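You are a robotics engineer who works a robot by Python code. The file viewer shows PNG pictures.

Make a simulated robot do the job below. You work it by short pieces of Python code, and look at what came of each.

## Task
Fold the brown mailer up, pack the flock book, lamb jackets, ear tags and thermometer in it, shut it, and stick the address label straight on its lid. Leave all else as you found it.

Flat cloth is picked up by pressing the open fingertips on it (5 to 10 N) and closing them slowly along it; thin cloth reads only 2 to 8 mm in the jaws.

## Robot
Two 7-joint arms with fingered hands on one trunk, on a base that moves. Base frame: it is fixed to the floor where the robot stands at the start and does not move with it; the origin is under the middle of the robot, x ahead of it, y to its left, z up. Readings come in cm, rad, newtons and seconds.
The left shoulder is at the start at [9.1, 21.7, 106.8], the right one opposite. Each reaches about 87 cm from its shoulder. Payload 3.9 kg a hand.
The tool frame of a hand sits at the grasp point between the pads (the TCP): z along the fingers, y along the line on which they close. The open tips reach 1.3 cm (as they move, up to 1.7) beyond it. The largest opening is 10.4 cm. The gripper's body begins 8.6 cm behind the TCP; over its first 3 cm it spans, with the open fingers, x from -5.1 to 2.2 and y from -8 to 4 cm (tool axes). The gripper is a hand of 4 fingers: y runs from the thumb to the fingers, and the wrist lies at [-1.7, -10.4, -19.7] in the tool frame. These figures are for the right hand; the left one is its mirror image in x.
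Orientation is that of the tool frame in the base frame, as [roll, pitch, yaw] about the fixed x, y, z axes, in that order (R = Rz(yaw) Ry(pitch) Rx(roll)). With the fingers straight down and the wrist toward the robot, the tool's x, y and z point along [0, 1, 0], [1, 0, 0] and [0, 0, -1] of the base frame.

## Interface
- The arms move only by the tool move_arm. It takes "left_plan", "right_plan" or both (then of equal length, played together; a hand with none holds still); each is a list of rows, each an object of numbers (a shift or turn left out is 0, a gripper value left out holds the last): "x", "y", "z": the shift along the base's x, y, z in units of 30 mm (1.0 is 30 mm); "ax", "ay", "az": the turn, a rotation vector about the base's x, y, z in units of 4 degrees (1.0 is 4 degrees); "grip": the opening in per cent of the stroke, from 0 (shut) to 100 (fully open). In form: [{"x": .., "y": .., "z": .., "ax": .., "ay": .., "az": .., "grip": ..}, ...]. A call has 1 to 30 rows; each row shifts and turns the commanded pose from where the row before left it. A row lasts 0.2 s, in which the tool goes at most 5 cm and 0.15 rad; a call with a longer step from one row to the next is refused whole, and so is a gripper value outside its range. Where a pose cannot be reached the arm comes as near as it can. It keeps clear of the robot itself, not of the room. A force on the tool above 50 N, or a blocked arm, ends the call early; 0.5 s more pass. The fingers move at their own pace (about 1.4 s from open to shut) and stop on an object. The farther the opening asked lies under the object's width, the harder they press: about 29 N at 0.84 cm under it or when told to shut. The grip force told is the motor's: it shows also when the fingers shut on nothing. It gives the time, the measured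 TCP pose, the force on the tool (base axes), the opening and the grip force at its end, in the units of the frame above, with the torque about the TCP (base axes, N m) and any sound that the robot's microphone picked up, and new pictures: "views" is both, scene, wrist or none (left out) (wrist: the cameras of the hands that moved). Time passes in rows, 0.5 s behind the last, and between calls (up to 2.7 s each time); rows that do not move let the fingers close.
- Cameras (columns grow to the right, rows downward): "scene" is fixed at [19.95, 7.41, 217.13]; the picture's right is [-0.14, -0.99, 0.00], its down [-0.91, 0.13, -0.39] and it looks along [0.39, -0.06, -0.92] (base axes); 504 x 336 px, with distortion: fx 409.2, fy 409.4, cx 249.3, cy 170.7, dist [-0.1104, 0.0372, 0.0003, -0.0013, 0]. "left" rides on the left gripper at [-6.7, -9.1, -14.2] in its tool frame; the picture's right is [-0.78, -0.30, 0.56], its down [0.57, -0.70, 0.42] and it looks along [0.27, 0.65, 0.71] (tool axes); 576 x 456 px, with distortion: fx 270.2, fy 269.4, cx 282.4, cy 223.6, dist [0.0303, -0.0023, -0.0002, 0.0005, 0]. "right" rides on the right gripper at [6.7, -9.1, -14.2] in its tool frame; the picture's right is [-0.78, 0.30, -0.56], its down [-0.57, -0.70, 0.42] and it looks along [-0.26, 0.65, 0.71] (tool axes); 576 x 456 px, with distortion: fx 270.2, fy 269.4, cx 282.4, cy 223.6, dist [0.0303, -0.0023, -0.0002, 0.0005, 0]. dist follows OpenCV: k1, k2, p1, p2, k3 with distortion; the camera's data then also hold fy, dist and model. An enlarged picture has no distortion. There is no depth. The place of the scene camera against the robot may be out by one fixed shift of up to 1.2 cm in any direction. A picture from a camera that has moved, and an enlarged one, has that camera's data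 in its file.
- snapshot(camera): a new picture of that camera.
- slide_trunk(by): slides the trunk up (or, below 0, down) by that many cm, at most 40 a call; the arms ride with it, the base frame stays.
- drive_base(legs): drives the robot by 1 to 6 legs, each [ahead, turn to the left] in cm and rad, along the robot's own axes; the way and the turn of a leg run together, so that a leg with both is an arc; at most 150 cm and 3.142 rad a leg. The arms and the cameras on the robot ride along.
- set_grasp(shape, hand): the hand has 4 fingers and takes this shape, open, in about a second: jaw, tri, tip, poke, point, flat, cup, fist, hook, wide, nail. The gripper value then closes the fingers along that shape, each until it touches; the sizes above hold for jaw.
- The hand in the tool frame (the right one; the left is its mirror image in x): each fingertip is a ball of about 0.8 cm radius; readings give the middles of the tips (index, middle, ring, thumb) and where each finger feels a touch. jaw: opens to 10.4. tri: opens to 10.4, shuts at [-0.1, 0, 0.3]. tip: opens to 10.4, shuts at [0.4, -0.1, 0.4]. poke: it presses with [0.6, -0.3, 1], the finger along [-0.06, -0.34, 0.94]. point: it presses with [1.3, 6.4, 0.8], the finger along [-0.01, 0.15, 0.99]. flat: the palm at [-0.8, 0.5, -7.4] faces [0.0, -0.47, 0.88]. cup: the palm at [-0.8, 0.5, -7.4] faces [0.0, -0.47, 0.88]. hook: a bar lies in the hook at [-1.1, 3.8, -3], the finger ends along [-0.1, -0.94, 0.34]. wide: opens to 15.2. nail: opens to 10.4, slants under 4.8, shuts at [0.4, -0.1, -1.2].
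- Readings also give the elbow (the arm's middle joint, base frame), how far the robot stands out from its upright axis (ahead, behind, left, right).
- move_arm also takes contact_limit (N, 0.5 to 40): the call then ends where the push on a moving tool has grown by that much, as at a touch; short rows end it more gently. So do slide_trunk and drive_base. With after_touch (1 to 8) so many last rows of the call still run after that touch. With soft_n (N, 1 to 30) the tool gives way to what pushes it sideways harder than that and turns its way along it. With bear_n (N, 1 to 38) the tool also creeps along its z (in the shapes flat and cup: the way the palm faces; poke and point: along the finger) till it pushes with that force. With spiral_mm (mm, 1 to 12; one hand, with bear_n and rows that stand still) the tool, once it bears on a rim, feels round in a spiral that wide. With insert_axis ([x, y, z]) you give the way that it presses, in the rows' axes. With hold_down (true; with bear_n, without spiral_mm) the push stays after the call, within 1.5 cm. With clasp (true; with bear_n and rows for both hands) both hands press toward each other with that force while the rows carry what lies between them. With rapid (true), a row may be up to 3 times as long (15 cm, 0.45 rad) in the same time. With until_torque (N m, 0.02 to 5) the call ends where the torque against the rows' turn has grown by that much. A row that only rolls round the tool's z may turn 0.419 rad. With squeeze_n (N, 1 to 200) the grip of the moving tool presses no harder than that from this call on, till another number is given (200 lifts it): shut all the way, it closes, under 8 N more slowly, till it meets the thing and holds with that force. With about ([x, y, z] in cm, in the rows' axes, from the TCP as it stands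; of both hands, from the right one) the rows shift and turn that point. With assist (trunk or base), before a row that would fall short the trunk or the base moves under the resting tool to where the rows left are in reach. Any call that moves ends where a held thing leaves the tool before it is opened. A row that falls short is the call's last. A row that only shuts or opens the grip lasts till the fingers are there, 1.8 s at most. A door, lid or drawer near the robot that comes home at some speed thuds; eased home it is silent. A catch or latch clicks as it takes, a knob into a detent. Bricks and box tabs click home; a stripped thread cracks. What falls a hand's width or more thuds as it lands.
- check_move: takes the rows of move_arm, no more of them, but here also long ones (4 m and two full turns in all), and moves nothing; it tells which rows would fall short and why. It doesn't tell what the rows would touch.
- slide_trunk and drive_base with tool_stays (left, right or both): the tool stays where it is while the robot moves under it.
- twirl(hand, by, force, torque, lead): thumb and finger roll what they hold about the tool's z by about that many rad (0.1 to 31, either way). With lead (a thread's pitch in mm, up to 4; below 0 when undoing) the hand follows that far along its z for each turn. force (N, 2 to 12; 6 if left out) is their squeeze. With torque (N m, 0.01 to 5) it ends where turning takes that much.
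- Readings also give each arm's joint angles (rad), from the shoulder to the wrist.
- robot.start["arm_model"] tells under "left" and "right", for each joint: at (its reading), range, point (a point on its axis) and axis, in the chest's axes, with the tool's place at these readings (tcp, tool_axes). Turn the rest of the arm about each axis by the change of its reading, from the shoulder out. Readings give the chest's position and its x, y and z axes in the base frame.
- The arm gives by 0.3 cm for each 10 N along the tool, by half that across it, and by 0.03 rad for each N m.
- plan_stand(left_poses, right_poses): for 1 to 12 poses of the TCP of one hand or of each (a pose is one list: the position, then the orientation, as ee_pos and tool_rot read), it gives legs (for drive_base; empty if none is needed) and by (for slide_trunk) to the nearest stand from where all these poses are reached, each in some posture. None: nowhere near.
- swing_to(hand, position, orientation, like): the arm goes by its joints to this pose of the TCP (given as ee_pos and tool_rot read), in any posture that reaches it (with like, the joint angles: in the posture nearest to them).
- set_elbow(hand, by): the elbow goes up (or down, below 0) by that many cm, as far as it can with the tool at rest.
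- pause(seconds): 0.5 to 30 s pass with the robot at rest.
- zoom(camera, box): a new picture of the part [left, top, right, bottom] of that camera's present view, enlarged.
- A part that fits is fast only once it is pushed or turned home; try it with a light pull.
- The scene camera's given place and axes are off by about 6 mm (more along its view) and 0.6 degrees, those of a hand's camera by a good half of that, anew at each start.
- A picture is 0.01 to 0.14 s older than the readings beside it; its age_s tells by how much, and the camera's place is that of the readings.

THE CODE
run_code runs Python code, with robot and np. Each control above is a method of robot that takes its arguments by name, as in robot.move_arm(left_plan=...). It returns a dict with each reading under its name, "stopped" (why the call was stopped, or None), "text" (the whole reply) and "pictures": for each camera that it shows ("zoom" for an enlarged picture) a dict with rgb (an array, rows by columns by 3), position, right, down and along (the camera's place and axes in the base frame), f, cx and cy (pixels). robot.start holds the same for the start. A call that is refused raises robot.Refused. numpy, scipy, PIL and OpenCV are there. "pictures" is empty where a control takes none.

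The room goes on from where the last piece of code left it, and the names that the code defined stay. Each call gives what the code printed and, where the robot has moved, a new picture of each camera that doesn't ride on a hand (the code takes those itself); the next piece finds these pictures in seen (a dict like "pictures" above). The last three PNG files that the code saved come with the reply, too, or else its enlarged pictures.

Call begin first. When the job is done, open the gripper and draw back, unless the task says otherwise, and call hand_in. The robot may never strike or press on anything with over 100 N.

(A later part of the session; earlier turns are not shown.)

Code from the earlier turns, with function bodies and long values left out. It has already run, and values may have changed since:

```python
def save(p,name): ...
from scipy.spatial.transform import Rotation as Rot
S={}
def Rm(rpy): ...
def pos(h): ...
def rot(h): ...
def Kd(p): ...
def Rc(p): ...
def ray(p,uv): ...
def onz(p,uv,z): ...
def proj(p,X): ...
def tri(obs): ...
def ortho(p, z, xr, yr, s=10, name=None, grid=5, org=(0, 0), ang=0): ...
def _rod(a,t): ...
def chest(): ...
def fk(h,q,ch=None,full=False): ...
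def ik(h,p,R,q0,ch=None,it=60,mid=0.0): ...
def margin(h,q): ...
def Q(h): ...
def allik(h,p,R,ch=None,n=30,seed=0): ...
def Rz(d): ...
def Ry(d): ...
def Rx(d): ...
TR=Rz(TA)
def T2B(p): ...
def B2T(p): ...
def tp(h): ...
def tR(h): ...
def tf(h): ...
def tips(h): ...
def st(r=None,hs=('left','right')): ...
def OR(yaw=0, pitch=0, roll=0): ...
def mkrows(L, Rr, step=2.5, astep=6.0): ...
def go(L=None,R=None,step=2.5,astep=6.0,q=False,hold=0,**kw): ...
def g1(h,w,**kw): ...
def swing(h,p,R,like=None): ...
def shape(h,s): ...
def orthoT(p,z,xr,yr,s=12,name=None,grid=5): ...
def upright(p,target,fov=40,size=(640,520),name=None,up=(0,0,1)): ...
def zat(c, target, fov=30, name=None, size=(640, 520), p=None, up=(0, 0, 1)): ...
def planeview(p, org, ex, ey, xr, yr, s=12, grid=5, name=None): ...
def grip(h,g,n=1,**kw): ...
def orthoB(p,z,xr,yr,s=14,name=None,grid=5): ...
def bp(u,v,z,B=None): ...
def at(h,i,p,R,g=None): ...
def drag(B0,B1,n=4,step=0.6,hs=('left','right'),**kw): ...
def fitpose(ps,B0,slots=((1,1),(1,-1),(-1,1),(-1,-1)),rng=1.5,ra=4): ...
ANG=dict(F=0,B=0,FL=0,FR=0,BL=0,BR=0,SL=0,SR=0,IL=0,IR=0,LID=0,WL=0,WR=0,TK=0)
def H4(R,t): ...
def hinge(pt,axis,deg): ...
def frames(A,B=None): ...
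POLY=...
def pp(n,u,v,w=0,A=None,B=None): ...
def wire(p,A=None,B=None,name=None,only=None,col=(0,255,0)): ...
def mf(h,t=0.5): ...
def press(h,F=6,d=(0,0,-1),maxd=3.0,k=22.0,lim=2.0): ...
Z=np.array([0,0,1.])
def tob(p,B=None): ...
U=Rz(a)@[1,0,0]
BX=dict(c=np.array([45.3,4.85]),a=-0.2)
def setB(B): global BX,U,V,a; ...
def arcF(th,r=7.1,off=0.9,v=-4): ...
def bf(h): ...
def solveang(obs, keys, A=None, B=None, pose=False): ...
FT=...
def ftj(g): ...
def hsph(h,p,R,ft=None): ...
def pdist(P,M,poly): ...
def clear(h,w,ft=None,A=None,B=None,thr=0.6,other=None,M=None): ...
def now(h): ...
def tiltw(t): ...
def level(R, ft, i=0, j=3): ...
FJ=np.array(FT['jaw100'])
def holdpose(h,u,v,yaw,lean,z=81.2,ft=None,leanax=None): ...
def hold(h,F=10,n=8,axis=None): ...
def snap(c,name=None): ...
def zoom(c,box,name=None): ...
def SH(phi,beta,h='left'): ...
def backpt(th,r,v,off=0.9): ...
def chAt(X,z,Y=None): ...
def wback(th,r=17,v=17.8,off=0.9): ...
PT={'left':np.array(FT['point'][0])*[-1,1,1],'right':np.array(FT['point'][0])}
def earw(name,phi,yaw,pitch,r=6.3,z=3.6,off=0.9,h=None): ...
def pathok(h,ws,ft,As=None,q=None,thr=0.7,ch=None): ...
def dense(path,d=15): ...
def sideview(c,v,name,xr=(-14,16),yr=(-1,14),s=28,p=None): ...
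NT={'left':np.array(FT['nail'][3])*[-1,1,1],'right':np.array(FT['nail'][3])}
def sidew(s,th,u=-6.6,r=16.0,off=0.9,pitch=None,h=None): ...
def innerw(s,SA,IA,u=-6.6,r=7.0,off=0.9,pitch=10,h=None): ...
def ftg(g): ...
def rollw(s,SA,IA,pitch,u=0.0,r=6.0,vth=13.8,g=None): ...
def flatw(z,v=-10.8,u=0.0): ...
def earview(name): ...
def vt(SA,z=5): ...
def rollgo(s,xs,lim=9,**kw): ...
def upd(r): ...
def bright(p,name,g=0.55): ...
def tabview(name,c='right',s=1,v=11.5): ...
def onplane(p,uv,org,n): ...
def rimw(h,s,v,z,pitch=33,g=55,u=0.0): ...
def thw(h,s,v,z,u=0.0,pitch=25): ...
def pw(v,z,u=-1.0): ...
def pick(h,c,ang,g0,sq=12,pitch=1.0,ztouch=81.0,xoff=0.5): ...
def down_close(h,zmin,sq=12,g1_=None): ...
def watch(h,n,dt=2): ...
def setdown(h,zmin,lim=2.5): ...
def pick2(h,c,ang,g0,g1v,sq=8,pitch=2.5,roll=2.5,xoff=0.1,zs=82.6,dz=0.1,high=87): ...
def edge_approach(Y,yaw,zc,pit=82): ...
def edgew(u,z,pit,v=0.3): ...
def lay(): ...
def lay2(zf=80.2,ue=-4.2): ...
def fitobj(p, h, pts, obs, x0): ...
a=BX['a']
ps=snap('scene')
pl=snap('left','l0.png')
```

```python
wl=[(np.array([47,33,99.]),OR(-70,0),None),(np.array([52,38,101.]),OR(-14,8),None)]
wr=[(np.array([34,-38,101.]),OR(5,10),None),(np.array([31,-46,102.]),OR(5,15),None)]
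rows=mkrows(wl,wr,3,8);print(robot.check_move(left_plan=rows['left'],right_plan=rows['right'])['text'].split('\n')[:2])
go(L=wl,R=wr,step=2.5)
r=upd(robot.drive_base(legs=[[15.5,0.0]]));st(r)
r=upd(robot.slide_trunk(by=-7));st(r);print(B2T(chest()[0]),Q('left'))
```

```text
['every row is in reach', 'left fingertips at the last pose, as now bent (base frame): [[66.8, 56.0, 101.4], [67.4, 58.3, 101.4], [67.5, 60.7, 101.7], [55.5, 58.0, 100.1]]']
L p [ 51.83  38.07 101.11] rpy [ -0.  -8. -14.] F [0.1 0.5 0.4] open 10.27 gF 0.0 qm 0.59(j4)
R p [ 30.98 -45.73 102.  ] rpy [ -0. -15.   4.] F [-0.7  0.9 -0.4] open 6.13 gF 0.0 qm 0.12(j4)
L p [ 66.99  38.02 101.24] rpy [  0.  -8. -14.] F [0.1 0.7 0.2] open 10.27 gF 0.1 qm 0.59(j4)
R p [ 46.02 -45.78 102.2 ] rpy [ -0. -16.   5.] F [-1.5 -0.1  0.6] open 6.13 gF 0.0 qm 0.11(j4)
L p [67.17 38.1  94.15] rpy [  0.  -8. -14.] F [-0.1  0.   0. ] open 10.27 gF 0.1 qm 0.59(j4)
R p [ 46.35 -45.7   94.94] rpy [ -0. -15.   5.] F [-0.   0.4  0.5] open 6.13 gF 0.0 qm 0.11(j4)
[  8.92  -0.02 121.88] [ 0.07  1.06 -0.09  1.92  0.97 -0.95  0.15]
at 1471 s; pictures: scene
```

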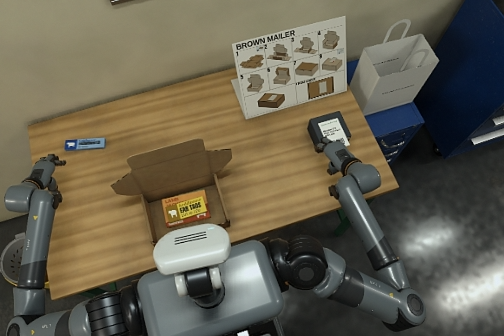

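```python
shape('left','tri');grip('left',62)
wl=[(np.array([83,32.5,90.]),OR(-14,3),None)]
print(robot.check_move(left_plan=mkrows(wl,None,3,8)['left'])['text'].split('\n')[0])
go(L=wl,step=2,hold=1);print(Q('left'),B2T(S['left_elbow']))
pl=snap('left','l0.png')
o=orthoT(pl,81.7,(76,94),(20,44),s=26,name='o1.png',grid=2)
```

```text
every row is in reach
L p [83.15 32.47 90.  ] rpy [ -0.  -3. -14.] F [ 0.  -0.3 -0.7] open 6.62 gF 0.1 qm 1.05(j6)
[ 0.74  0.72 -0.48  1.16  0.91 -0.95  0.02] [ 37.45  37.87 108.02]
at 1477 s; pictures: scene, l0.png, o1.png
```

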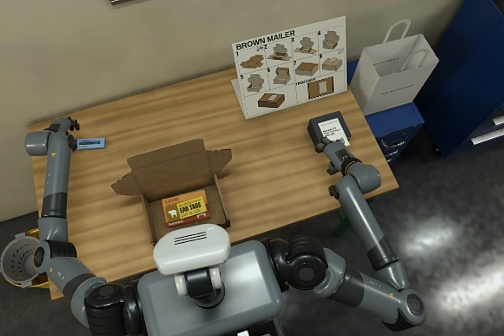

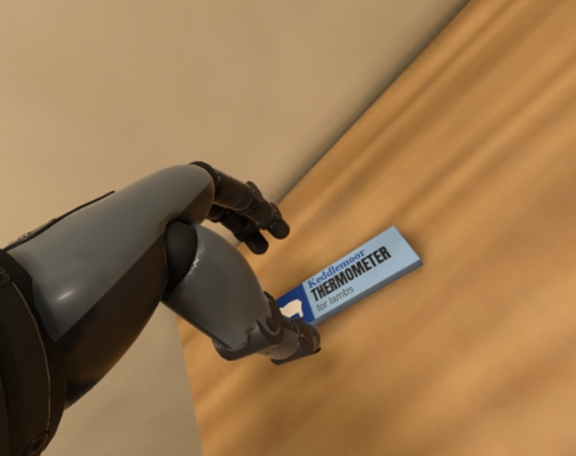

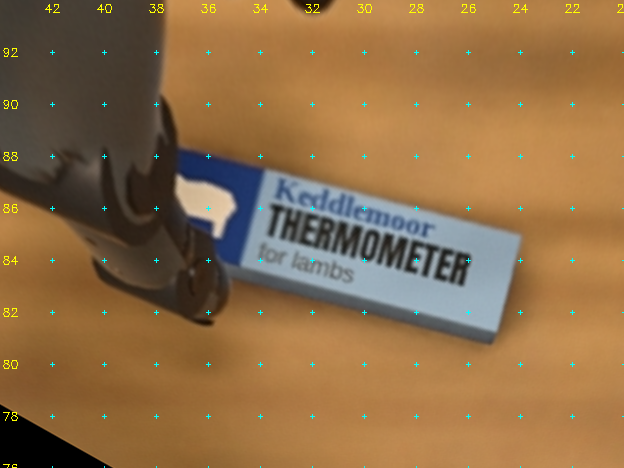

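```python
p_,R_=pick('left',(85.0,31.75),-14.3,60,xoff=0.0,sq=10,pitch=1.5,ztouch=81.9)
print(tips('left'))
down_close('left',80.5,10,54)
go(L=[(tp('left')+Z*1.5,)],step=0.3,hold=3)
for i in range(2):
    mf('left',1.5);print(S['left_opening'],S['left_gripper_force'],S.get('left_touch'))
pl=snap('left','l0.png')
```

```text
[[88.61 29.94 83.21]
 [89.03 31.96 83.2 ]
 [84.89 34.96 88.92]
 [81.13 32.77 83.14]]
touch [84.91 31.77 81.35] [81.08 81.03 86.74 81.04] [0.35 0.24 0.3 ] None
closed [84.89 31.74 81.37] [81.07 81.03 87.75 80.99] [-1.14 -0.1   1.3 ] 3.34 9.3 [[-0.99, 1.77, 0.45], [1.08, 1.81, 0.36], None, [0.11, -2.17, 0.36]]
  | left_mean force: [0.18, 0.02, -0.72]
  | left_touch: [[-0.93, 1.95, 0.41], [1.16, 1.75, 0.37], -, [0.03, -2.12, 0.27]]
  | right_mean force: [0.02, 0.22, 0.66]
L p [84.93 31.66 82.58] rpy [  0.  -2. -14.] F [ 0.1  0.1 -0.4] open 3.36 gF 10.4 qm 0.76(j4)
3.36 9.9 [[-0.94, 1.88, 0.46], [1.08, 1.77, 0.38], None, [0.07, -2.12, 0.28]]
3.32 10.4 [[-0.86, 1.86, 0.37], [1.11, 1.79, 0.37], None, [-0.01, -2.14, 0.32]]
at 1491 s; pictures: scene, l0.png
```

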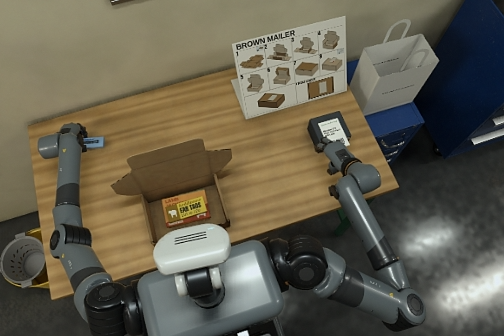

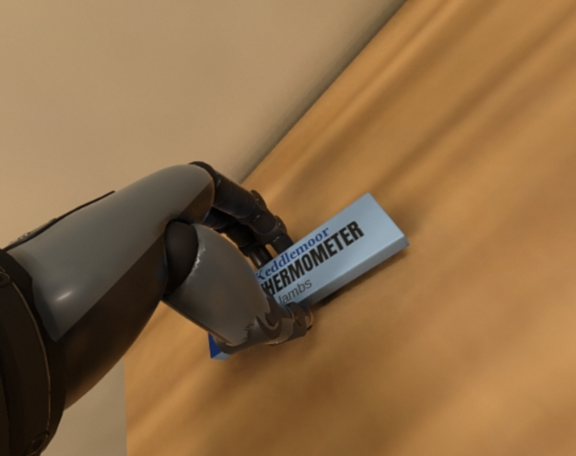

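```python
go(L=[(np.array([81,35,85.]),OR(-10,1.5)),(np.array([68,39,86.]),OR(0,1.5))],step=1.5,astep=3,q=True)
r=upd(robot.slide_trunk(by=7));st(r,('left',))
r=upd(robot.drive_base(legs=[[-15.5,0.0]]));st(r);print(B2T(chest()[0]),Q('left'),S.get('left_touch'))
ws=[(np.array([44,34,93.5]),OR(a,1.5)),(bp(-2.5,18,94),OR(a,1.5)),(bp(0.5,0,93.5),OR(a,1.5)),(bp(1.2,0,86.2),OR(a,1.5))]
print(robot.check_move(left_plan=mkrows(ws,None,3,8)['left'])['text'].split('\n')[0])
for w in ws: print(clear('left',w,None,thr=2,other=now('right')))
```

```text
| left_touch: [[-0.9, 1.86, 0.34], [1.16, 1.92, 0.36], -, [0.0, -2.14, 0.29]]
L p [67.93 39.16 93.15] rpy [ 0. -1. -1.] F [ 0.3 -0.5 -0.8] open 3.27 gF 9.9 qm 0.75(j4)
  | left_touch: [[-0.89, 1.95, 0.45], [1.07, 1.85, 0.43], -, [-0.02, -2.09, 0.32]]
L p [52.15 39.27 93.23] rpy [ 0. -2. -0.] F [-0.6  0.2 -0.5] open 3.39 gF 10.0 qm 0.75(j4)
R p [ 30.66 -45.7  102.05] rpy [ -0. -15.   5.] F [0.4 0.2 0.9] open 6.13 gF 0.1 qm 0.11(j4)
[ -7.03  -0.02 128.69] [ 0.13  0.92 -0.25  1.77  0.68 -0.99  0.41] [[-0.89, 1.95, 0.45], [1.07, 1.85, 0.43], None, [-0.02, -2.09, 0.32]]
every row is in reach
{('hand', 'cam', 'cam'): 64.5}
{('hand', 'cam', 'cam'): 51.0}
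{('hand', 'cam', 'cam'): 35.9}
{('LID', 'f0p'): 1.9, ('LID', 'f0'): 1.9, ('LID', 'f1p'): 2.0, ('LID', 'f1'): 2.0, ('hand', 'cam', 'f0'): 36.3}
at 1498 s; pictures: scene
```

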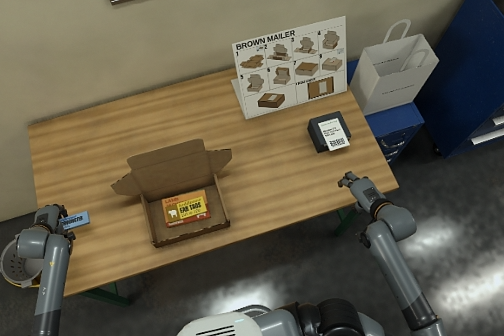

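```python
ws[-1]=(bp(1.4,0,86.4),OR(a,1.5))
go(L=ws,step=1.3,astep=3,hold=1,q=True);print(S['left_opening'],S.get('left_touch'),bf('left'))
setdown('left',84.6,lim=2.5)
pl=snap('left','l0.png')
```

```text
3.4 [[-0.88, 1.77, 0.44], [1.05, 1.72, 0.45], None, [0.08, -2.12, 0.3]] [ 0.2 -0.  -1.1]
down [48.53  1.68 86.02] [-0.15  1.45 -0.6 ] stopped in row 5 (left hand): the force on the tool changed by as much as was asked; the commanded pose now lies on the row's line, as far along as the tool got
at 1508 s; pictures: scene, l0.png
```

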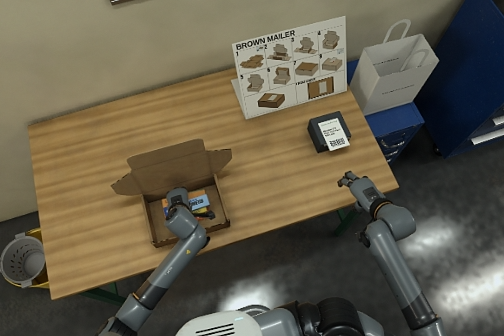

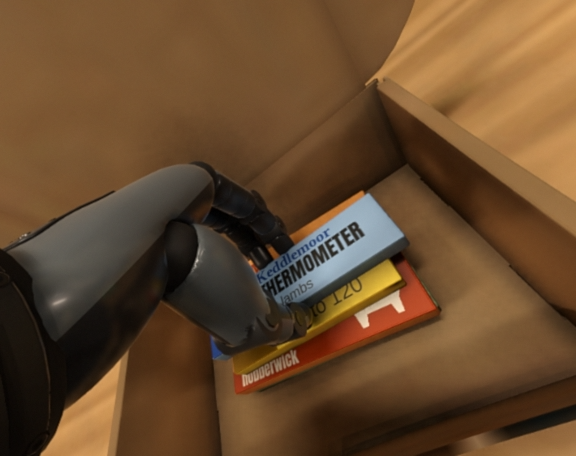

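```python
setdown('left',84.9,lim=3.0)
z0=tp('left')[2]
if z0>84.95:
    grip('left',46);print(S['left_opening'],S.get('left_touch'))
    go(L=[(tp('left')+Z*3-U*0.3,),(bp(-2,4,98),OR(a-10,5))],step=1,q=True,hold=1)
pl=snap('left','l0.png')
z=zoom('scene',[95,120,255,260],'s1.png')
```

```text
down [48.53  1.63 85.99] [ 0.23 -0.45  1.  ] stopped in row 3 (left hand): the force on the tool changed by as much as was asked; the commanded pose now lies on the row's line, as far along as the tool got
4.78 None
at 1514 s; pictures: scene, l0.png, s1.png
```

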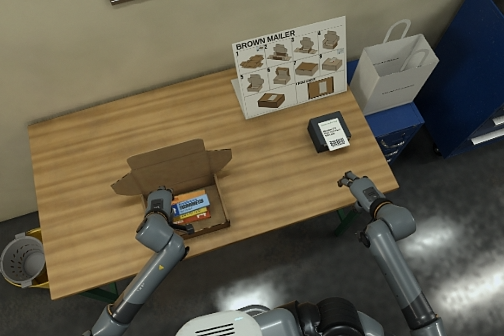

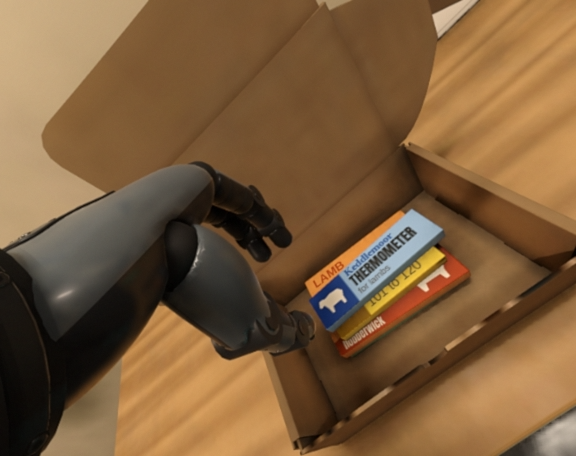

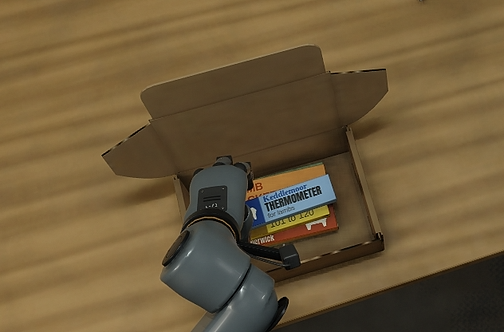

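```python
print({k:np.round(v,2).tolist() for k,v in POLY.items() if k in('LID','WL','TK','B','F','SL','IL')}); print(ANG)
print(FT,NT,PT,FJ)
z=zoom('scene',[240,40,340,115],'s1.png')
go(L=[(bp(-9,9,101),OR(a-20,20))],step=2,q=True,hold=1)
pl=snap('left');wire(pl,ANG,BX,'l0.png')
```

```text
{'F': [[-8.1, -12.4], [-16.45, -12.4], [-16.45, 12.4], [-8.1, 12.4]], 'B': [[8.1, -12.4], [16.4, -12.4], [16.4, 12.4], [8.1, 12.4]], 'LID': [[16.4, -11.8], [32.5, -11.8], [32.5, 11.8], [16.4, 11.8]], 'TK': [[32.5, -11.3], [39.0, -11.3], [40.3, -10.0], [40.3, 10.0], [39.0, 11.3], [32.5, 11.3]], 'SL': [[-8.25, 12.7], [8.25, 12.7], [8.25, 21.1], [-8.25, 21.1]], 'IL': [[-7.85, 21.7], [7.85, 21.7], [7.65, 29.9], [-7.65, 29.9]], 'WL': [[16.7, 11.8], [17.1, 13.5], [18.5, 15.7], [20.6, 17.6], [23.4, 19.2], [29.2, 19.2], [31.9, 11.8]]}
{'F': 88, 'B': 88, 'FL': 90, 'FR': 91, 'BL': 90, 'BR': 91, 'SL': 90, 'SR': 90, 'IL': 180, 'IR': 180, 'LID': -5, 'WL': 0, 'WR': 0, 'TK': 0}
{'jaw100': [[1.19, 5.95, 0.35], [-1.18, 5.99, 0.44], [-3.58, 5.97, 0.07], [0.07, -5.95, 0.13]], 'jaw40': [[0.89, 2.71, 0.37], [-1.13, 2.89, 0.4], [-3.27, 2.87, 0.16], [0.02, -2.56, 0.12]], 'jaw0': [[0.65, 0.6, 0.5], [-1.1, 0.6, 0.41], [-2.98, 0.6, 0.11], [0, -0.8, 0.28]], 'point': [[1.3, 6.4, 0], [-1.1, -0.3, -4.5], [-3, -0.65, -5.4], [1.8, 2.5, -2.8]], 'poke': [[0.55, -0.6, 0.1], [-1.1, -0.3, -4.5], [-3, -0.65, -5.4], [1.7, -0.25, -3.5]], 'nail': [[1, 3.03, -1.2], [-1.1, -0.37, -4.57], [-3, -0.69, -5.39], [0.06, -3.07, -1.34]], 'flat': [[1.66, 9.45, -2.24], [-1.19, 10.48, -1.93], [-3.9, 9.72, -2.44], [4.24, 5.66, -4.71]]} {'left': array([-0.06, -3.07, -1.34]), 'right': array([ 0.06, -3.07, -1.34])} {'left': array([-1.3,  6.4,  0. ]), 'right': array([1.3, 6.4, 0. ])} [[ 1.19  5.95  0.35]
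 [-1.18  5.99  0.44]
 [-3.58  5.97  0.07]
 [ 0.07 -5.95  0.13]]
at 1516 s; pictures: scene, s1.png, l0.png
```

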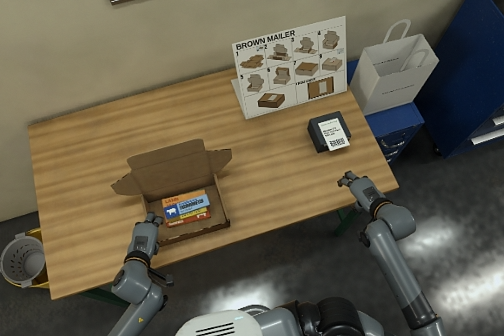

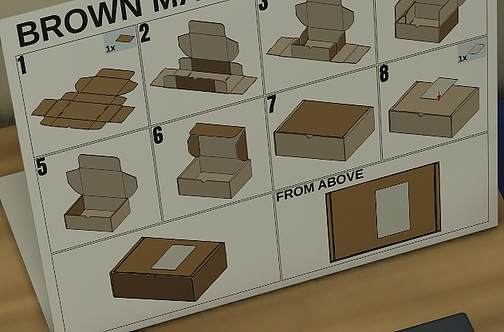

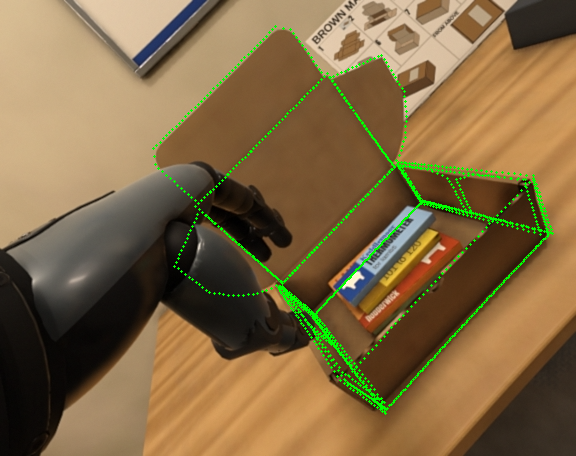

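```python
o=orthoT(pl,86.25,(38,58),(-12,16),s=22,name='o1.png',grid=2)
def AA(**k): d=dict(ANG);d.update(k);return d
def suppose(h,pit=55,u=1.5,v=0,z=87.1,yaw=0):
    ft=np.array(FT['jaw100'])*([-1,1,1] if h=='left' else 1);R=OR(a+yaw,pit);w=at(h,ft[3],bp(u,v,z),R)
    return w,np.array([tob(w[0]+R@t) for t in ft])
for pit in (52,55,58):
    w,t=suppose('left',pit);print(pit,t.round(1).tolist(),clear('left',w,'jaw100',thr=2))
w,t=suppose('left',55);pathok('left',[(w[0]+Z*5-U*3,w[1]),w],'jaw100')
def wingw(h,W,s=10.5,l=5.8,A=None,yaw=80,pit=15,off=0.9):
    sg=1 if h=='left' else -1;n='WL' if h=='left' else 'WR';A=dict(A or ANG);A[n]=W
    return at(h,PT[h],pp(n,16.4+s,sg*(11.8+l),-off,A),OR(a-sg*yaw,pit)),A
A1=AA(LID=-3)
L_=[wingw('right',W,A=A1) for W in (-15,0,30,60,80,96)]
pathok('right',[x[0] for x in L_],'point',[x[1] for x in L_],thr=1.5)
```

```text
52 [[9.0, -1.1, 96.3], [9.1, 1.2, 96.3], [8.8, 3.6, 96.5], [1.5, 0.0, 87.1]] {('LID', 'f0'): -0.5, ('LID', 'f1'): -0.6, ('LID', 'f2'): -0.3}
55 [[8.5, -1.1, 96.7], [8.6, 1.2, 96.7], [8.3, 3.6, 96.9], [1.5, 0.0, 87.1]] {('LID', 'f0'): -0.0, ('LID', 'f1'): -0.1, ('LID', 'f2'): 0.2}
58 [[8.0, -1.1, 97.1], [8.1, 1.2, 97.1], [7.8, 3.6, 97.2], [1.5, 0.0, 87.1]] {('LID', 'f0'): 0.6, ('LID', 'f1'): 0.5, ('LID', 'f2'): 0.8}
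0 {('hand', 'cam', 'cam'): 36.0} e 0.0 m 0.81 j2
1 {('LID', 'f0'): -0.0, ('LID', 'f1'): -0.1, ('LID', 'f2'): 0.2, ('hand', 'cam', 'f0'): 37.4} e 0.0 m 0.78 j2
0 {('WR', 'f0p'): 0.7, ('WR', 'f0'): -0.6, ('hand', 'f0', 'f0'): 28.7} e 0.0 m 0.61 j6
1 {('WR', 'f0p'): 0.8, ('WR', 'f0'): -0.4, ('hand', 'f0', 'f0'): 28.2} e 0.0 m 0.62 j6
2 {('WR', 'f0p'): 1.2, ('WR', 'f0'): 0.0, ('hand', 'f0', 'f0'): 26.3} e 0.0 m 0.67 j6
3 {('WR', 'f0'): -0.0, ('hand', 'f0', 'f0'): 23.6} e 0.0 m 0.72 j6
4 {('WR', 'f0'): -0.0, ('hand', 'f0', 'f0'): 21.6} e 0.0 m 0.76 j6
5 {('WR', 'f0'): 0.0, ('hand', 'f0', 'f0'): 20.0} e 0.0 m 0.79 j6
at 1516 s; pictures: o1.png
```

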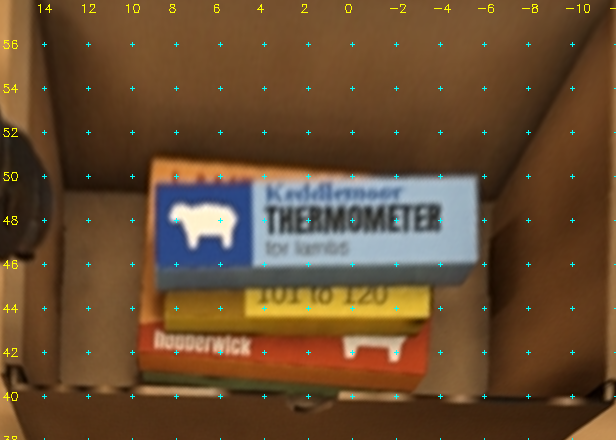

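```python
go(L=[(bp(-6,3,100),OR(a-10,35),None)],q=True)
shape('left','jaw');grip('left',100,squeeze_n=200)
w,t=suppose('left',56,u=0.9,v=-0.2,z=87.6)
ws=[(w[0]+Z*4-U*3,w[1]),w];print(robot.check_move(left_plan=mkrows(ws,None,3,8)['left'])['text'].split('\n')[0])
go(L=ws,step=1,astep=4,hold=1,q=True)
setdown('left',tp('left')[2]-1.5,lim=2.5)
print([tob(x) for x in tips('left')],S.get('left_touch'))
hold('left',9,8,(0,0,-1))
print([tob(x) for x in tips('left')],S['left_fingertips'])
pl=snap('left','l0.png')
def wingw(h,W,s=10.5,l=5.8,A=None,yaw=80,off=0.9):
    sg=1 if h=='left' else -1;n='WL' if h=='left' else 'WR';A=dict(A or ANG);A[n]=W
    pit=np.interp(W,[0,60],[5,16]);ro=np.interp(W,[0,70],[14,0])
    return at(h,PT[h],pp(n,16.4+s,sg*(11.8+l),-off,A),OR(a-sg*yaw,pit,sg*ro*RS)),A
for RS in (1,-1):
    L_=[wingw('right',W,A=A1) for W in (0,30,60,96)]
    pathok('right',[x[0] for x in L_],'point',[x[1] for x in L_],thr=1.5)
```

```text
every row is in reach
down [50.94  1.45 91.87] [-0.39  0.68  0.9 ] stopped in row 7 (left hand): the force on the tool changed by as much as was asked; the commanded pose now lies on the row's line, as far along as the tool got
[array([ 7.56, -1.49, 96.6 ]), array([ 7.79,  0.76, 96.65]), array([ 7.5 ,  3.15, 96.79]), array([ 0.86, -0.3 , 86.83])] [None, None, None, [-0.33, -6.97, 0.72]]
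  | left_mean force: [-0.57, 0.18, 7.92]
  | left_touch: [-, -, -, [-0.41, -6.81, 0.71]]
  | right_mean force: [0.06, 0.24, -0.08]
L p [51.13  1.59 91.7 ] rpy [ -1. -56.   1.] F [-0.1  0.4  9.4] open 9.79 gF 0.0 qm 0.65(j2)
[array([ 7.76, -1.33, 96.43]), array([ 7.99,  0.93, 96.48]), array([ 7.7 ,  3.32, 96.61]), array([ 1.14, -0.35, 86.6 ])] [[-1.15, 5.86, 0.24], [1.1, 6.04, 0.41], [3.49, 6.0, 0.09], [-0.11, -5.99, 0.24]]
0 {('WR', 'f0p'): 0.6, ('WR', 'f0'): -1.0, ('hand', 'f0', 'f0'): 15.0} e 0.0 m 0.88 j6
1 {('WR', 'f0p'): 0.9, ('WR', 'f0'): -0.3, ('hand', 'f0', 'f0'): 14.4} e 0.0 m 0.80 j6
2 {('WR', 'f0'): -0.0, ('hand', 'f0', 'f0p'): 12.5} e 0.0 m 0.74 j6
3 {('WR', 'f0'): 0.0, ('hand', 'f0', 'f0p'): 9.1} e 0.0 m 0.78 j6
0 {('WR', 'f0p'): 1.3, ('WR', 'f0'): -0.0, ('hand', 'f0', 'f0'): 15.0} e 0.0 m 0.42 j6
1 {('WR', 'f0p'): 1.4, ('WR', 'f0'): -0.0, ('hand', 'f0', 'f0'): 14.4} e 0.0 m 0.56 j6
2 {('WR', 'f0'): -0.0, ('hand', 'f0', 'f0p'): 12.5} e 0.0 m 0.68 j6
3 {('WR', 'f0'): 0.0, ('hand', 'f0', 'f0p'): 9.1} e 0.0 m 0.78 j6
at 1528 s; pictures: scene, l0.png
```

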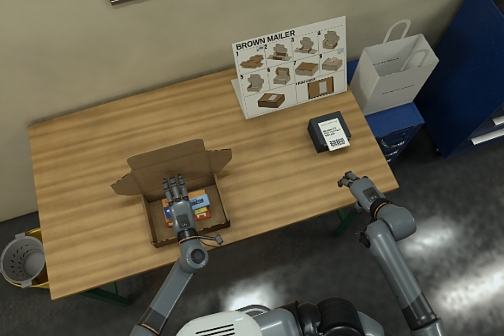

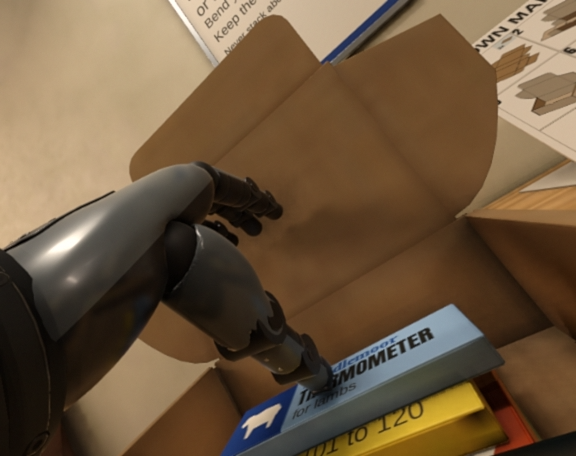

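```python
RS=-1
go(R=[(np.array([42,-42,102.]),OR(25,12))],q=True)
shape('right','point');print(S['right_fingertips'])
A1=AA(LID=-4)
w0=wingw('right',-18,A=A1)[0]
ws=[(w0[0]+np.array([-3,-9,4.]),OR(a+65,8),None),(w0[0]+np.array([1,-4,3.]),w0[1],None),w0]
pathok('right',ws,'point',thr=2)
print(robot.check_move(right_plan=mkrows(None,ws,3,8)['right'])['text'].split('\n')[0])
go(R=ws,step=1.5,astep=5,hold=2)
pl=snap('left');wire(pl,ANG,BX,'l0.png',only=['LID','WR','TK'])
```

```text
[[1.31, 6.66, -0.22], [-1.08, -0.82, -4.94], [-3.01, -0.97, -5.75], [2.06, 3.3, -2.73]]
0 {('hand', 'f0', 'f0'): 24.1} e 0.0 m 0.71 j6
1 {('hand', 'f0', 'f0'): 19.3} e 1.4 m 0.32 j6
2 {('WR', 'f0'): 1.6, ('WR', 'th'): 1.6, ('hand', 'f0', 'f0'): 14.7} e 0.0 m 0.38 j6
right hand would fall short: row 9 (row 9: the arm is stretched; short by 0.7 cm and 0.035 rad; another posture of the arm reaches the last pose; with assist the robot looks for a place from which the rows are in reach)
  | left_touch: [-, -, -, [-0.42, -7.31, 0.46]]
  | right hand out of reach, approached as far as the arm can: row 17 (row 17: the arm is stretched; short by 0.7 cm and 0.035 rad)
R p [ 59.61 -26.34 100.8 ] rpy [12. -5. 79.] F [ 0.1  0.1 -0.2] open 0.0 gF 0.1 qm 0.35(j6)
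at 1536 s; pictures: scene, l0.png
```

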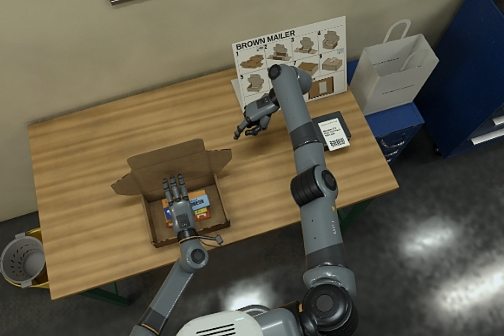

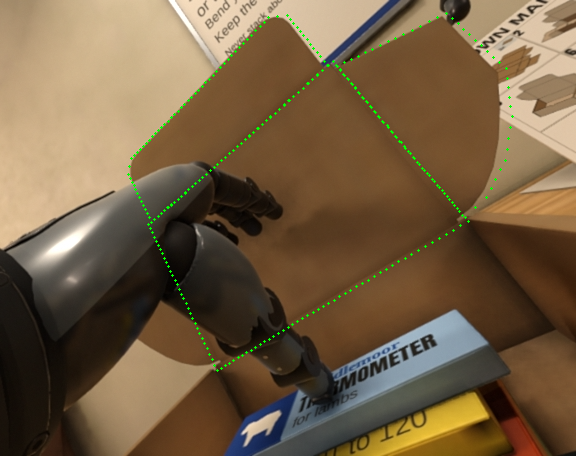

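```python
A1=AA(LID=-1.5)
ws=[wingw('right',W,A=A1,yaw=72,l=5.6)[0] for W in (-24,-10,5,20,35,50)]
print(robot.check_move(right_plan=mkrows(None,ws,1,4)['right'])['text'].split('\n')[0])
go(R=ws[:1],step=1,astep=3,q=True)
go(R=ws[1:],step=0.5,astep=3,hold=3)
print(bf('left'),bf('right'))
pl=snap('left');wire(pl,AA(LID=-1.5,WR=50),BX,'l0.png',only=['LID','WR','TK'])
```

```text
every row is in reach
  | left_mean force: [-0.39, 0.51, 10.19]
  | left_touch: [-, [0.73, 6.22, 1.24], -, [-0.41, -7.29, 0.41]]
  | right_mean force: [2.09, -0.88, -1.01]
  | right_touch: [[1.72, 6.63, 0.64], -, -, -]
R p [ 51.71 -20.81  97.45] rpy [  4. -14.  72.] F [ 2.  -2.2 -1.1] open 9.61 gF 0.1 qm 0.75(j6)
[-0.3  0.6 10.2] [ 1.9 -1.2 -1. ]
at 1542 s; pictures: scene, l0.png
```

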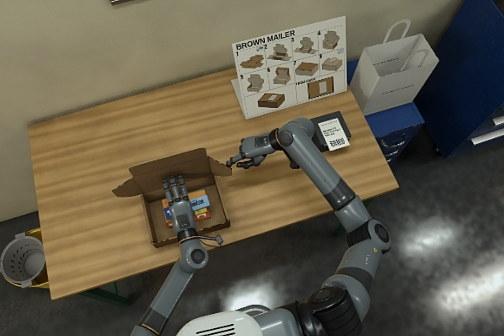

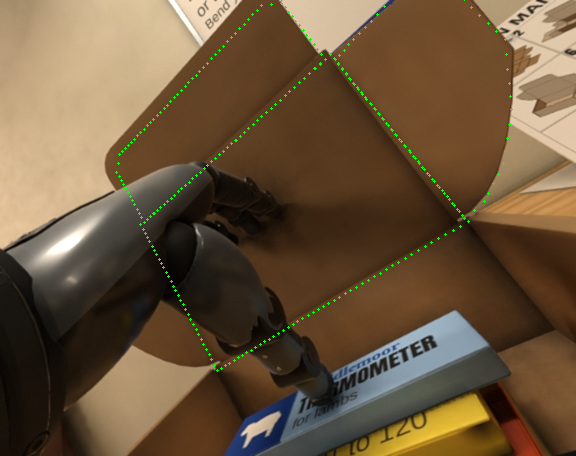

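```python
ws=[wingw('right',W,A=AA(LID=-2),yaw=72,l=5.6)[0] for W in (65,80,94)]
go(R=ws,step=0.5,astep=3,hold=3,q=True);print(bf('left'),bf('right'))
z=zat('scene',bp(5,0,95),17,'s1.png',up=(1,0,0))
ws=[wingw('right',W,A=AA(LID=-2),yaw=72,l=5.6)[0] for W in (80,65,50,40)]
go(R=ws,step=0.5,astep=3,hold=3,q=True);print(bf('left'),bf('right'))
pl=snap('left');wire(pl,AA(LID=-3,WR=70),BX,'l0.png',only=['LID','WR','TK'])
z=zat('scene',bp(5,0,95),17,up=(1,0,0));wire(z,AA(LID=-3,WR=70),BX,'s2.png',only=['LID','WR','TK'])
```

```text
[0.7 0.1 9.4] [ 0.6 -1.7 -0.2]
[ 0.4 -0.5  9.6] [ 0.1 -0.3 -0.1]
at 1552 s; pictures: scene, s1.png, l0.png, s2.png
```

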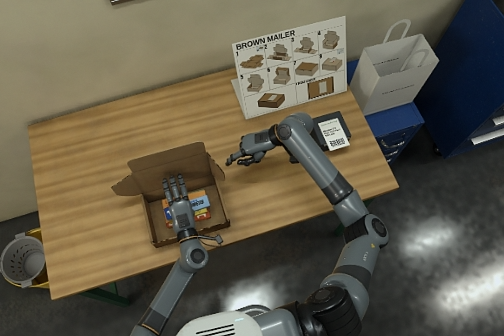

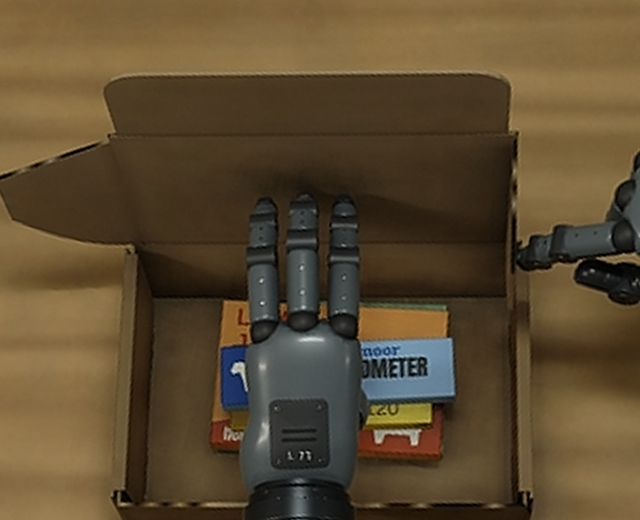

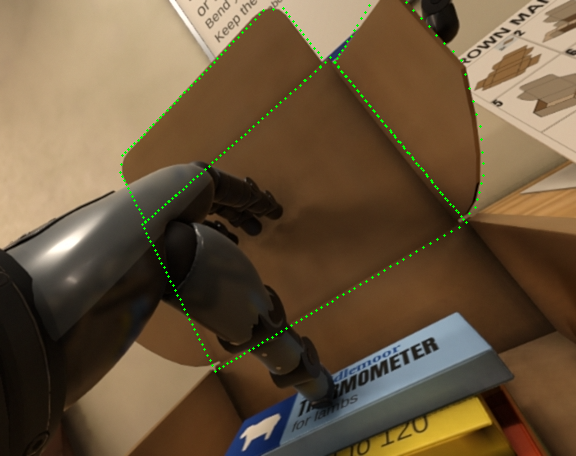

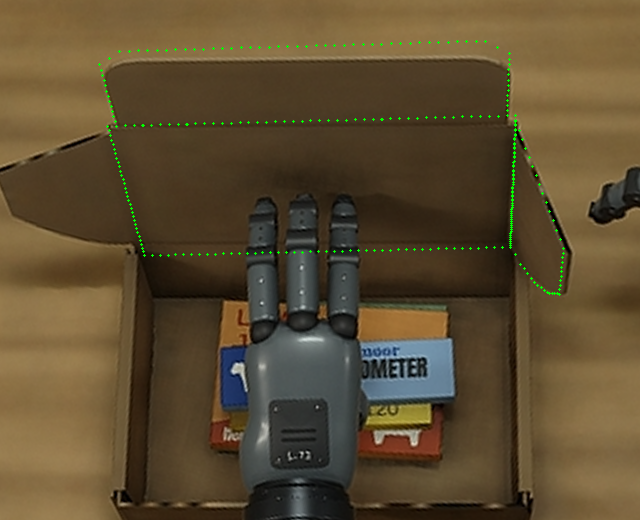

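```python
ANG.update(LID=-3,WR=68)
wl=[(tp('left')+Z*2-U*1,tR('left')),(bp(-4,0,98),OR(a,45)),(bp(-7,14,101),OR(a-25,25)),(bp(-3,30,103),OR(a-50,10))]
wr=[(tp('right')+np.array([-2,-4,1.]),tR('right')),(bp(-6,-28,100),OR(a+50,15)),(bp(-9,-27,100),OR(a+30,25)),(bp(-9,-22,100),OR(a+15,35))]
rows=mkrows(wl,wr,3,8);print(robot.check_move(left_plan=rows['left'],right_plan=rows['right'])['text'].split('\n')[:2])
for w in wl: print(clear('left',w,None,thr=2))
for w in wr: print(clear('right',w,None,thr=2))
go(L=wl,R=wr,step=1.5,astep=5)
shape('right','jaw');grip('right',100,squeeze_n=200);shape('left','point')
w,t=suppose('right',56,u=0.9,v=-0.2,z=87.4)
ws=[(bp(-6,-3,99),OR(a,45)),(w[0]+Z*4-U*3,w[1]),w];print(robot.check_move(right_plan=mkrows(None,ws,3,8)['right'])['text'].split('\n')[0])
pathok('right',ws,'jaw100',thr=2)
```

```text
['every row is in reach', 'left fingertips at the last pose, as now bent (base frame): [[58.1, 45.3, 103.4], [59.7, 47.0, 103.2], [61.2, 48.8, 103.5], [49.6, 54.1, 101.6]]']
{('LID', 'f0'): 1.7, ('LID', 'f1'): 1.5, ('LID', 'f2'): 1.8}
{}
{}
{}
{}
{}
{}
{}
L p [ 43.65  31.85 102.84] rpy [  0. -10. -50.] F [-0.3 -0.1  0.1] open 9.45 gF 0.1 qm 0.45(j4)
R p [ 37.92 -20.17  99.83] rpy [ -0. -35.  15.] F [0.4 0.5 0.3] open 9.59 gF 0.1 qm 0.04(j4)
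every row is in reach
0 {('hand', 'f0', 'f0'): 24.7} e 18.6 m 0.03 j2
1 {('hand', 'f0p', 'f0'): 21.9} e 0.0 m 0.57 j4
2 {('LID', 'f0'): 0.5, ('LID', 'f1'): 0.4, ('LID', 'f2'): 0.7, ('hand', 'cam', 'f0'): 21.8} e 0.0 m 0.58 j2
at 1567 s; pictures: scene
```

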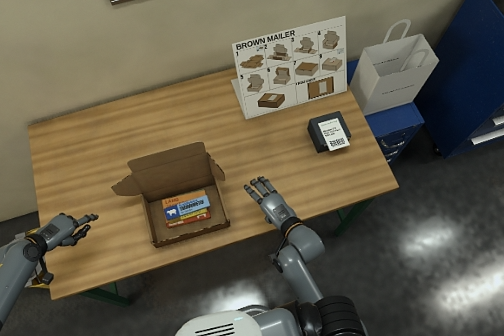

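```python
ws=[(bp(-7,-12,97),OR(a+5,40)),(bp(-4,-2,97),OR(a,48)),(w[0]+Z*3-U*2,w[1]),w]
print(robot.check_move(right_plan=mkrows(None,ws,3,8)['right'])['text'].split('\n')[0],[clear('right',x,'jaw100',thr=1.5) for x in ws])
go(R=ws,step=1.2,astep=4,hold=1,q=True)
setdown('right',tp('right')[2]-1.5,lim=2.5)
hold('right',9,8,(0,0,-1))
print([tob(x) for x in tips('right')],Q('right'))
A1=AA(LID=-1.5)
w0=wingw('left',-24,A=A1,yaw=72,l=5.6)[0]
wl=[(w0[0]+np.array([-4,8,2.]),OR(a-62,8),None),(w0[0]+np.array([0,4,1.]),w0[1],None),w0]
pathok('left',wl,'point',thr=2)
print(robot.check_move(left_plan=mkrows(wl,None,3,8)['left'])['text'].split('\n')[0])
pr=snap('right');wire(pr,ANG,BX,'r0.png',only=['LID','WL','TK'])
```

```text
every row is in reach [{}, {}, {}, {('LID', 'f0'): 0.5, ('LID', 'f1'): 0.4, ('LID', 'f2'): 0.7}]
down [50.98  1.7  91.75] [0.85 0.76 1.  ] stopped in row 5 (right hand): the force on the tool changed by as much as was asked; the commanded pose now lies on the row's line, as far along as the tool got
  | left_mean force: [-0.08, 0.12, 0.14]
  | right_mean force: [-1.8, -0.56, 6.71]
  | right_touch: [-, -, -, [0.5, -6.19, 1.0]]
R p [50.75  1.59 91.47] rpy [  1. -56.  -0.] F [-2.3  0.7  7.2] open 9.58 gF 0.1 qm 0.59(j2)
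[array([ 7.48,  1.04, 96.17]), array([ 7.58, -1.29, 96.18]), array([ 7.29, -3.66, 96.39]), array([ 1.06, -0.12, 86.82])] [ 0.15  0.19 -0.85  1.32 -1.65 -0.87  2.  ]
0 {('hand', 'f0', 'f0'): 22.6} e 0.0 m 0.75 j6
1 {('hand', 'f0', 'f0'): 18.8} e 0.0 m 0.40 j6
2 {('WL', 'f0'): 1.9, ('WL', 'th'): 1.1, ('hand', 'f0', 'f0'): 14.8} e 0.0 m 0.47 j6
every row is in reach
at 1579 s; pictures: scene, r0.png
```

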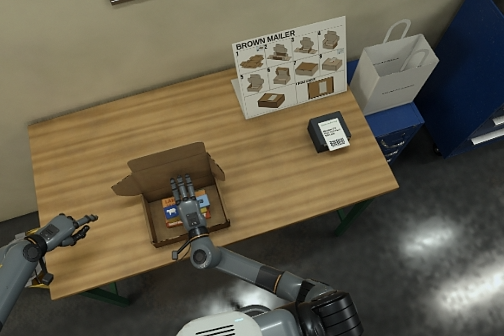

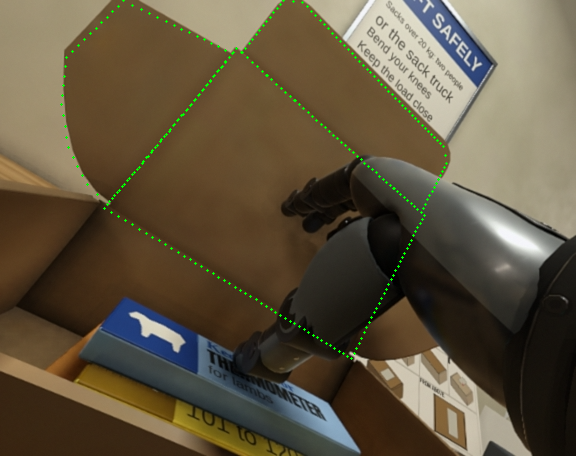

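```python
go(L=wl,step=1.2,astep=4,q=True)
ws=[wingw('left',W,A=AA(LID=l_),yaw=72,l=5.6)[0] for W,l_ in ((-10,-1),(5,0),(20,1),(35,1),(50,1),(65,1),(80,0),(94,-1))]
go(L=ws,step=0.5,astep=3,hold=3,q=True);print(bf('left'),bf('right'))
z=zat('scene',bp(5,0,95),17,'s1.png',up=(1,0,0))
ws=[wingw('left',W,A=AA(LID=-2),yaw=72,l=5.6)[0] for W in (80,65,50,40)]
go(L=ws,step=0.5,astep=3,hold=3,q=True);print(bf('left'),bf('right'))
pr=snap('right');wire(pr,AA(LID=-2,WL=68),BX,'r0.png',only=['LID','WL','TK'])
z=zat('scene',bp(5,0,95),17,up=(1,0,0));wire(z,AA(LID=-2,WL=68),BX,'s2.png',only=['LID','WR','WL','TK'])
```

```text
[0.4 1.1 0.5] [-1.1  0.1  9. ]
[-0.  -0.2 -0.2] [-0.6  0.1  9.2]
at 1601 s; pictures: scene, s1.png, r0.png, s2.png
```

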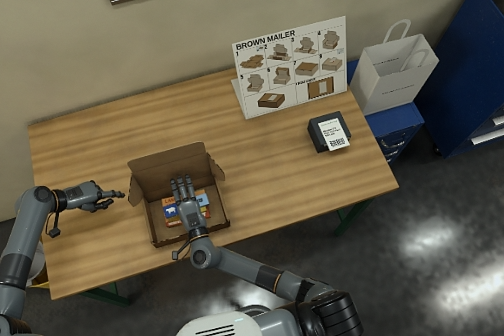

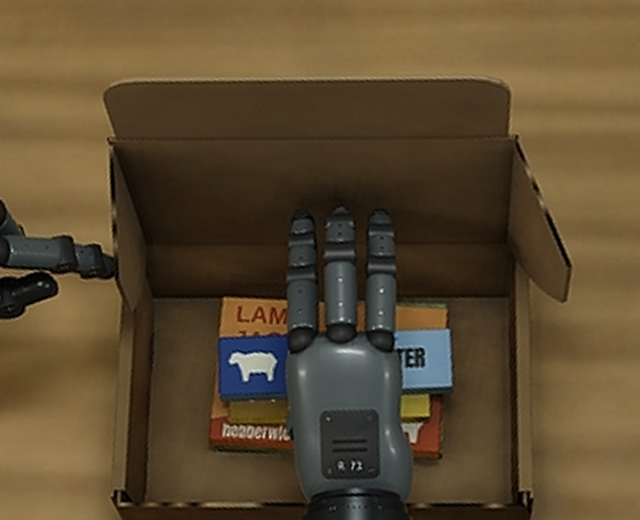

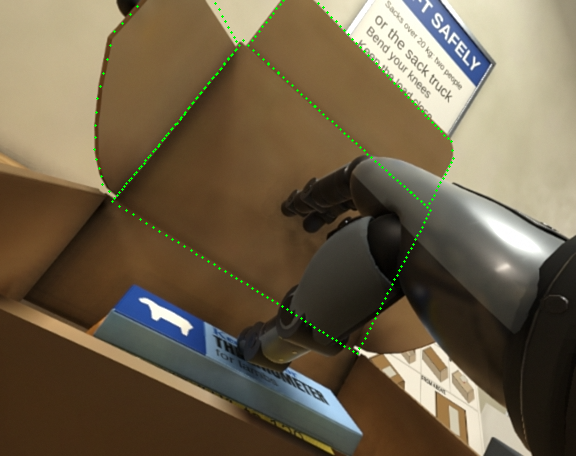

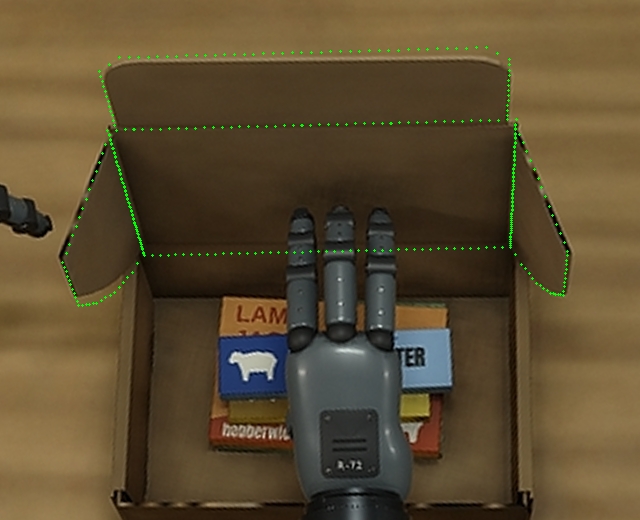

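```python
ANG.update(LID=-2,WR=67,WL=67)
FT['point']=[[1.31,6.66,-0.22],[-1.08,-0.82,-4.94],[-3.01,-0.97,-5.75],[2.06,3.3,-2.73]]
def tuckw(h,T,l=6.2,v=7.5,A=None,yaw=65,off=0.9):
    sg=1 if h=='left' else -1;A=dict(A or ANG);A['TK']=T
    ro=np.interp(T,[0,40],[8,0]);t=np.array(FT['point'][0])*[-sg,1,1]
    return at(h,t,pp('TK',32.5+l,sg*v,-off,A),OR(a-sg*yaw,18,sg*ro*RS)),A
L_=[tuckw('left',T,A=AA(LID=l_)) for T,l_ in ((-20,-2),(0,1),(20,2),(45,2),(70,2),(92,2))]
pathok('left',[x[0] for x in L_],'point',[x[1] for x in L_],thr=1.5)
print(clear('right',(tp('right'),tR('right')),None,A=AA(LID=2,TK=95),thr=2))
w0=L_[0][0]
wl=[(tp('left')+np.array([0,3,6.]),tR('left')),(w0[0]+np.array([0,10,0.]),w0[1]),w0]
pathok('left',wl,'point',thr=2)
print(robot.check_move(left_plan=mkrows(wl+[x[0] for x in L_[1:]],None,3,8)['left'])['text'].split('\n')[0])
```

```text
0 {('TK', 'f0p'): 1.2, ('TK', 'f0'): -0.8, ('TK', 'f1p'): 1.1, ('TK', 'f1'): 1.1, ('TK', 'th'): 0.6, ('hand', 'f0', 'f0'): 14.9} e 0.0 m 0.75 j6
1 {('TK', 'f0'): -0.1, ('TK', 'f1p'): 1.5, ('TK', 'f1'): 1.5, ('TK', 'th'): 0.4, ('hand', 'f0', 'f0p'): 14.2} e 0.0 m 0.77 j6
2 {('TK', 'f0'): 0.0, ('TK', 'th'): 0.3, ('hand', 'f0', 'f0p'): 13.4} e 0.0 m 0.71 j4
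3 {('TK', 'f0'): 0.0, ('TK', 'th'): 0.4, ('hand', 'f0', 'f0p'): 12.0} e 0.0 m 0.55 j4
4 {('TK', 'f0'): -0.0, ('TK', 'th'): 1.0, ('hand', 'f0', 'f0p'): 10.2} e 0.0 m 0.50 j4
5 {('TK', 'f0'): -0.0, ('hand', 'f0', 'f0p'): 8.3} e 0.0 m 0.49 j4
{('LID', 'f0'): -0.1, ('LID', 'f1'): -0.2, ('LID', 'f2'): 0.1}
0 {('hand', 'f0', 'f0p'): 18.3} e 0.0 m 0.59 j6
1 {('hand', 'f0', 'f0'): 20.7} e 0.0 m 0.59 j6
2 {('TK', 'f0'): 1.8, ('TK', 'th'): -0.1, ('hand', 'f0', 'f0'): 14.9} e 0.0 m 0.74 j6
every row is in reach
at 1603 s; pictures: scene
```

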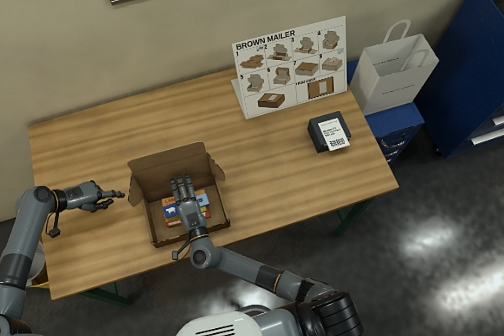

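```python
def tuckw(h,T,l=6.6,v=8.3,A=None,yaw=76,off=0.9):
    sg=1 if h=='left' else -1;A=dict(A or ANG);A['TK']=T
    ro=np.interp(T,[0,40],[8,0]);t=np.array(FT['point'][0])*[-sg,1,1]
    return at(h,t,pp('TK',32.5+l,sg*v,-off,A),OR(a-sg*yaw,9,sg*ro*RS)),A
L_=[tuckw('left',T,A=AA(LID=l_)) for T,l_ in ((-18,-2),(0,1),(15,2),(30,2),(45,2),(60,2),(75,2),(92,2))]
w0=L_[0][0]
wl=[(tp('left')+np.array([0,3,6.]),tR('left')),(w0[0]+np.array([0,10,0.]),w0[1]),w0]
pathok('left',wl,'point',thr=2)
pathok('left',[x[0] for x in L_[1:]],'point',[x[1] for x in L_[1:]],thr=1.5)
tx=robot.check_move(left_plan=mkrows(wl+[x[0] for x in L_[1:]],None,3,8)['left'])['text'].split('\n')[0];print(tx)
if tx.startswith('every'):
    go(L=wl,step=1.2,astep=4,q=True,hold=1)
    go(L=[x[0] for x in L_[1:5]],step=0.4,astep=3,hold=3,q=True);print(bf('left'),bf('right'),S.get('right_touch'),S.get('left_touch'))
    z=zat('scene',bp(5,0,97),17,up=(1,0,0));wire(z,AA(LID=2,TK=45),BX,'s2.png',only=['LID','WR','WL','TK'])
    pr=snap('right');wire(pr,AA(LID=2,TK=45),BX,'r0.png',only=['LID','WL','TK'])
```

```text
0 {('hand', 'f0', 'f0p'): 18.3} e 0.0 m 0.59 j6
1 {('hand', 'f0', 'f0'): 21.6} e 0.0 m 0.39 j6
2 {('TK', 'f0'): 2.0, ('TK', 'th'): 1.1, ('hand', 'f0', 'f0'): 15.6} e 0.0 m 0.54 j6
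0 {('TK', 'f0'): 0.0, ('TK', 'th'): 1.0, ('hand', 'f0', 'f0p'): 14.9} e 0.0 m 0.58 j6
1 {('TK', 'f0'): 0.0, ('TK', 'th'): 1.1, ('hand', 'f0', 'f0p'): 14.2} e 0.0 m 0.65 j6
2 {('TK', 'f0'): -0.0, ('TK', 'th'): 1.3, ('hand', 'f0', 'f0p'): 13.5} e 0.0 m 0.72 j6
3 {('TK', 'f0'): 0.0, ('hand', 'f0', 'f0p'): 12.6} e 0.0 m 0.72 j4
4 {('TK', 'f0'): 0.0, ('hand', 'f0', 'f0p'): 11.6} e 0.0 m 0.67 j4
5 {('TK', 'f0'): 0.0, ('hand', 'f0', 'f0p'): 10.3} e 0.0 m 0.64 j4
6 {('TK', 'f0'): -0.0, ('hand', 'f0', 'f0p'): 8.9} e 0.0 m 0.63 j4
every row is in reach
[2.7 0.3 3. ] [-7.   0.8  8.1] [None, [-1.4, 6.16, 1.2], None, [0.69, -4.7, 1.34]] [[-1.79, 6.24, 0.2], None, None, None]
at 1619 s; pictures: scene, s2.png, r0.png
```

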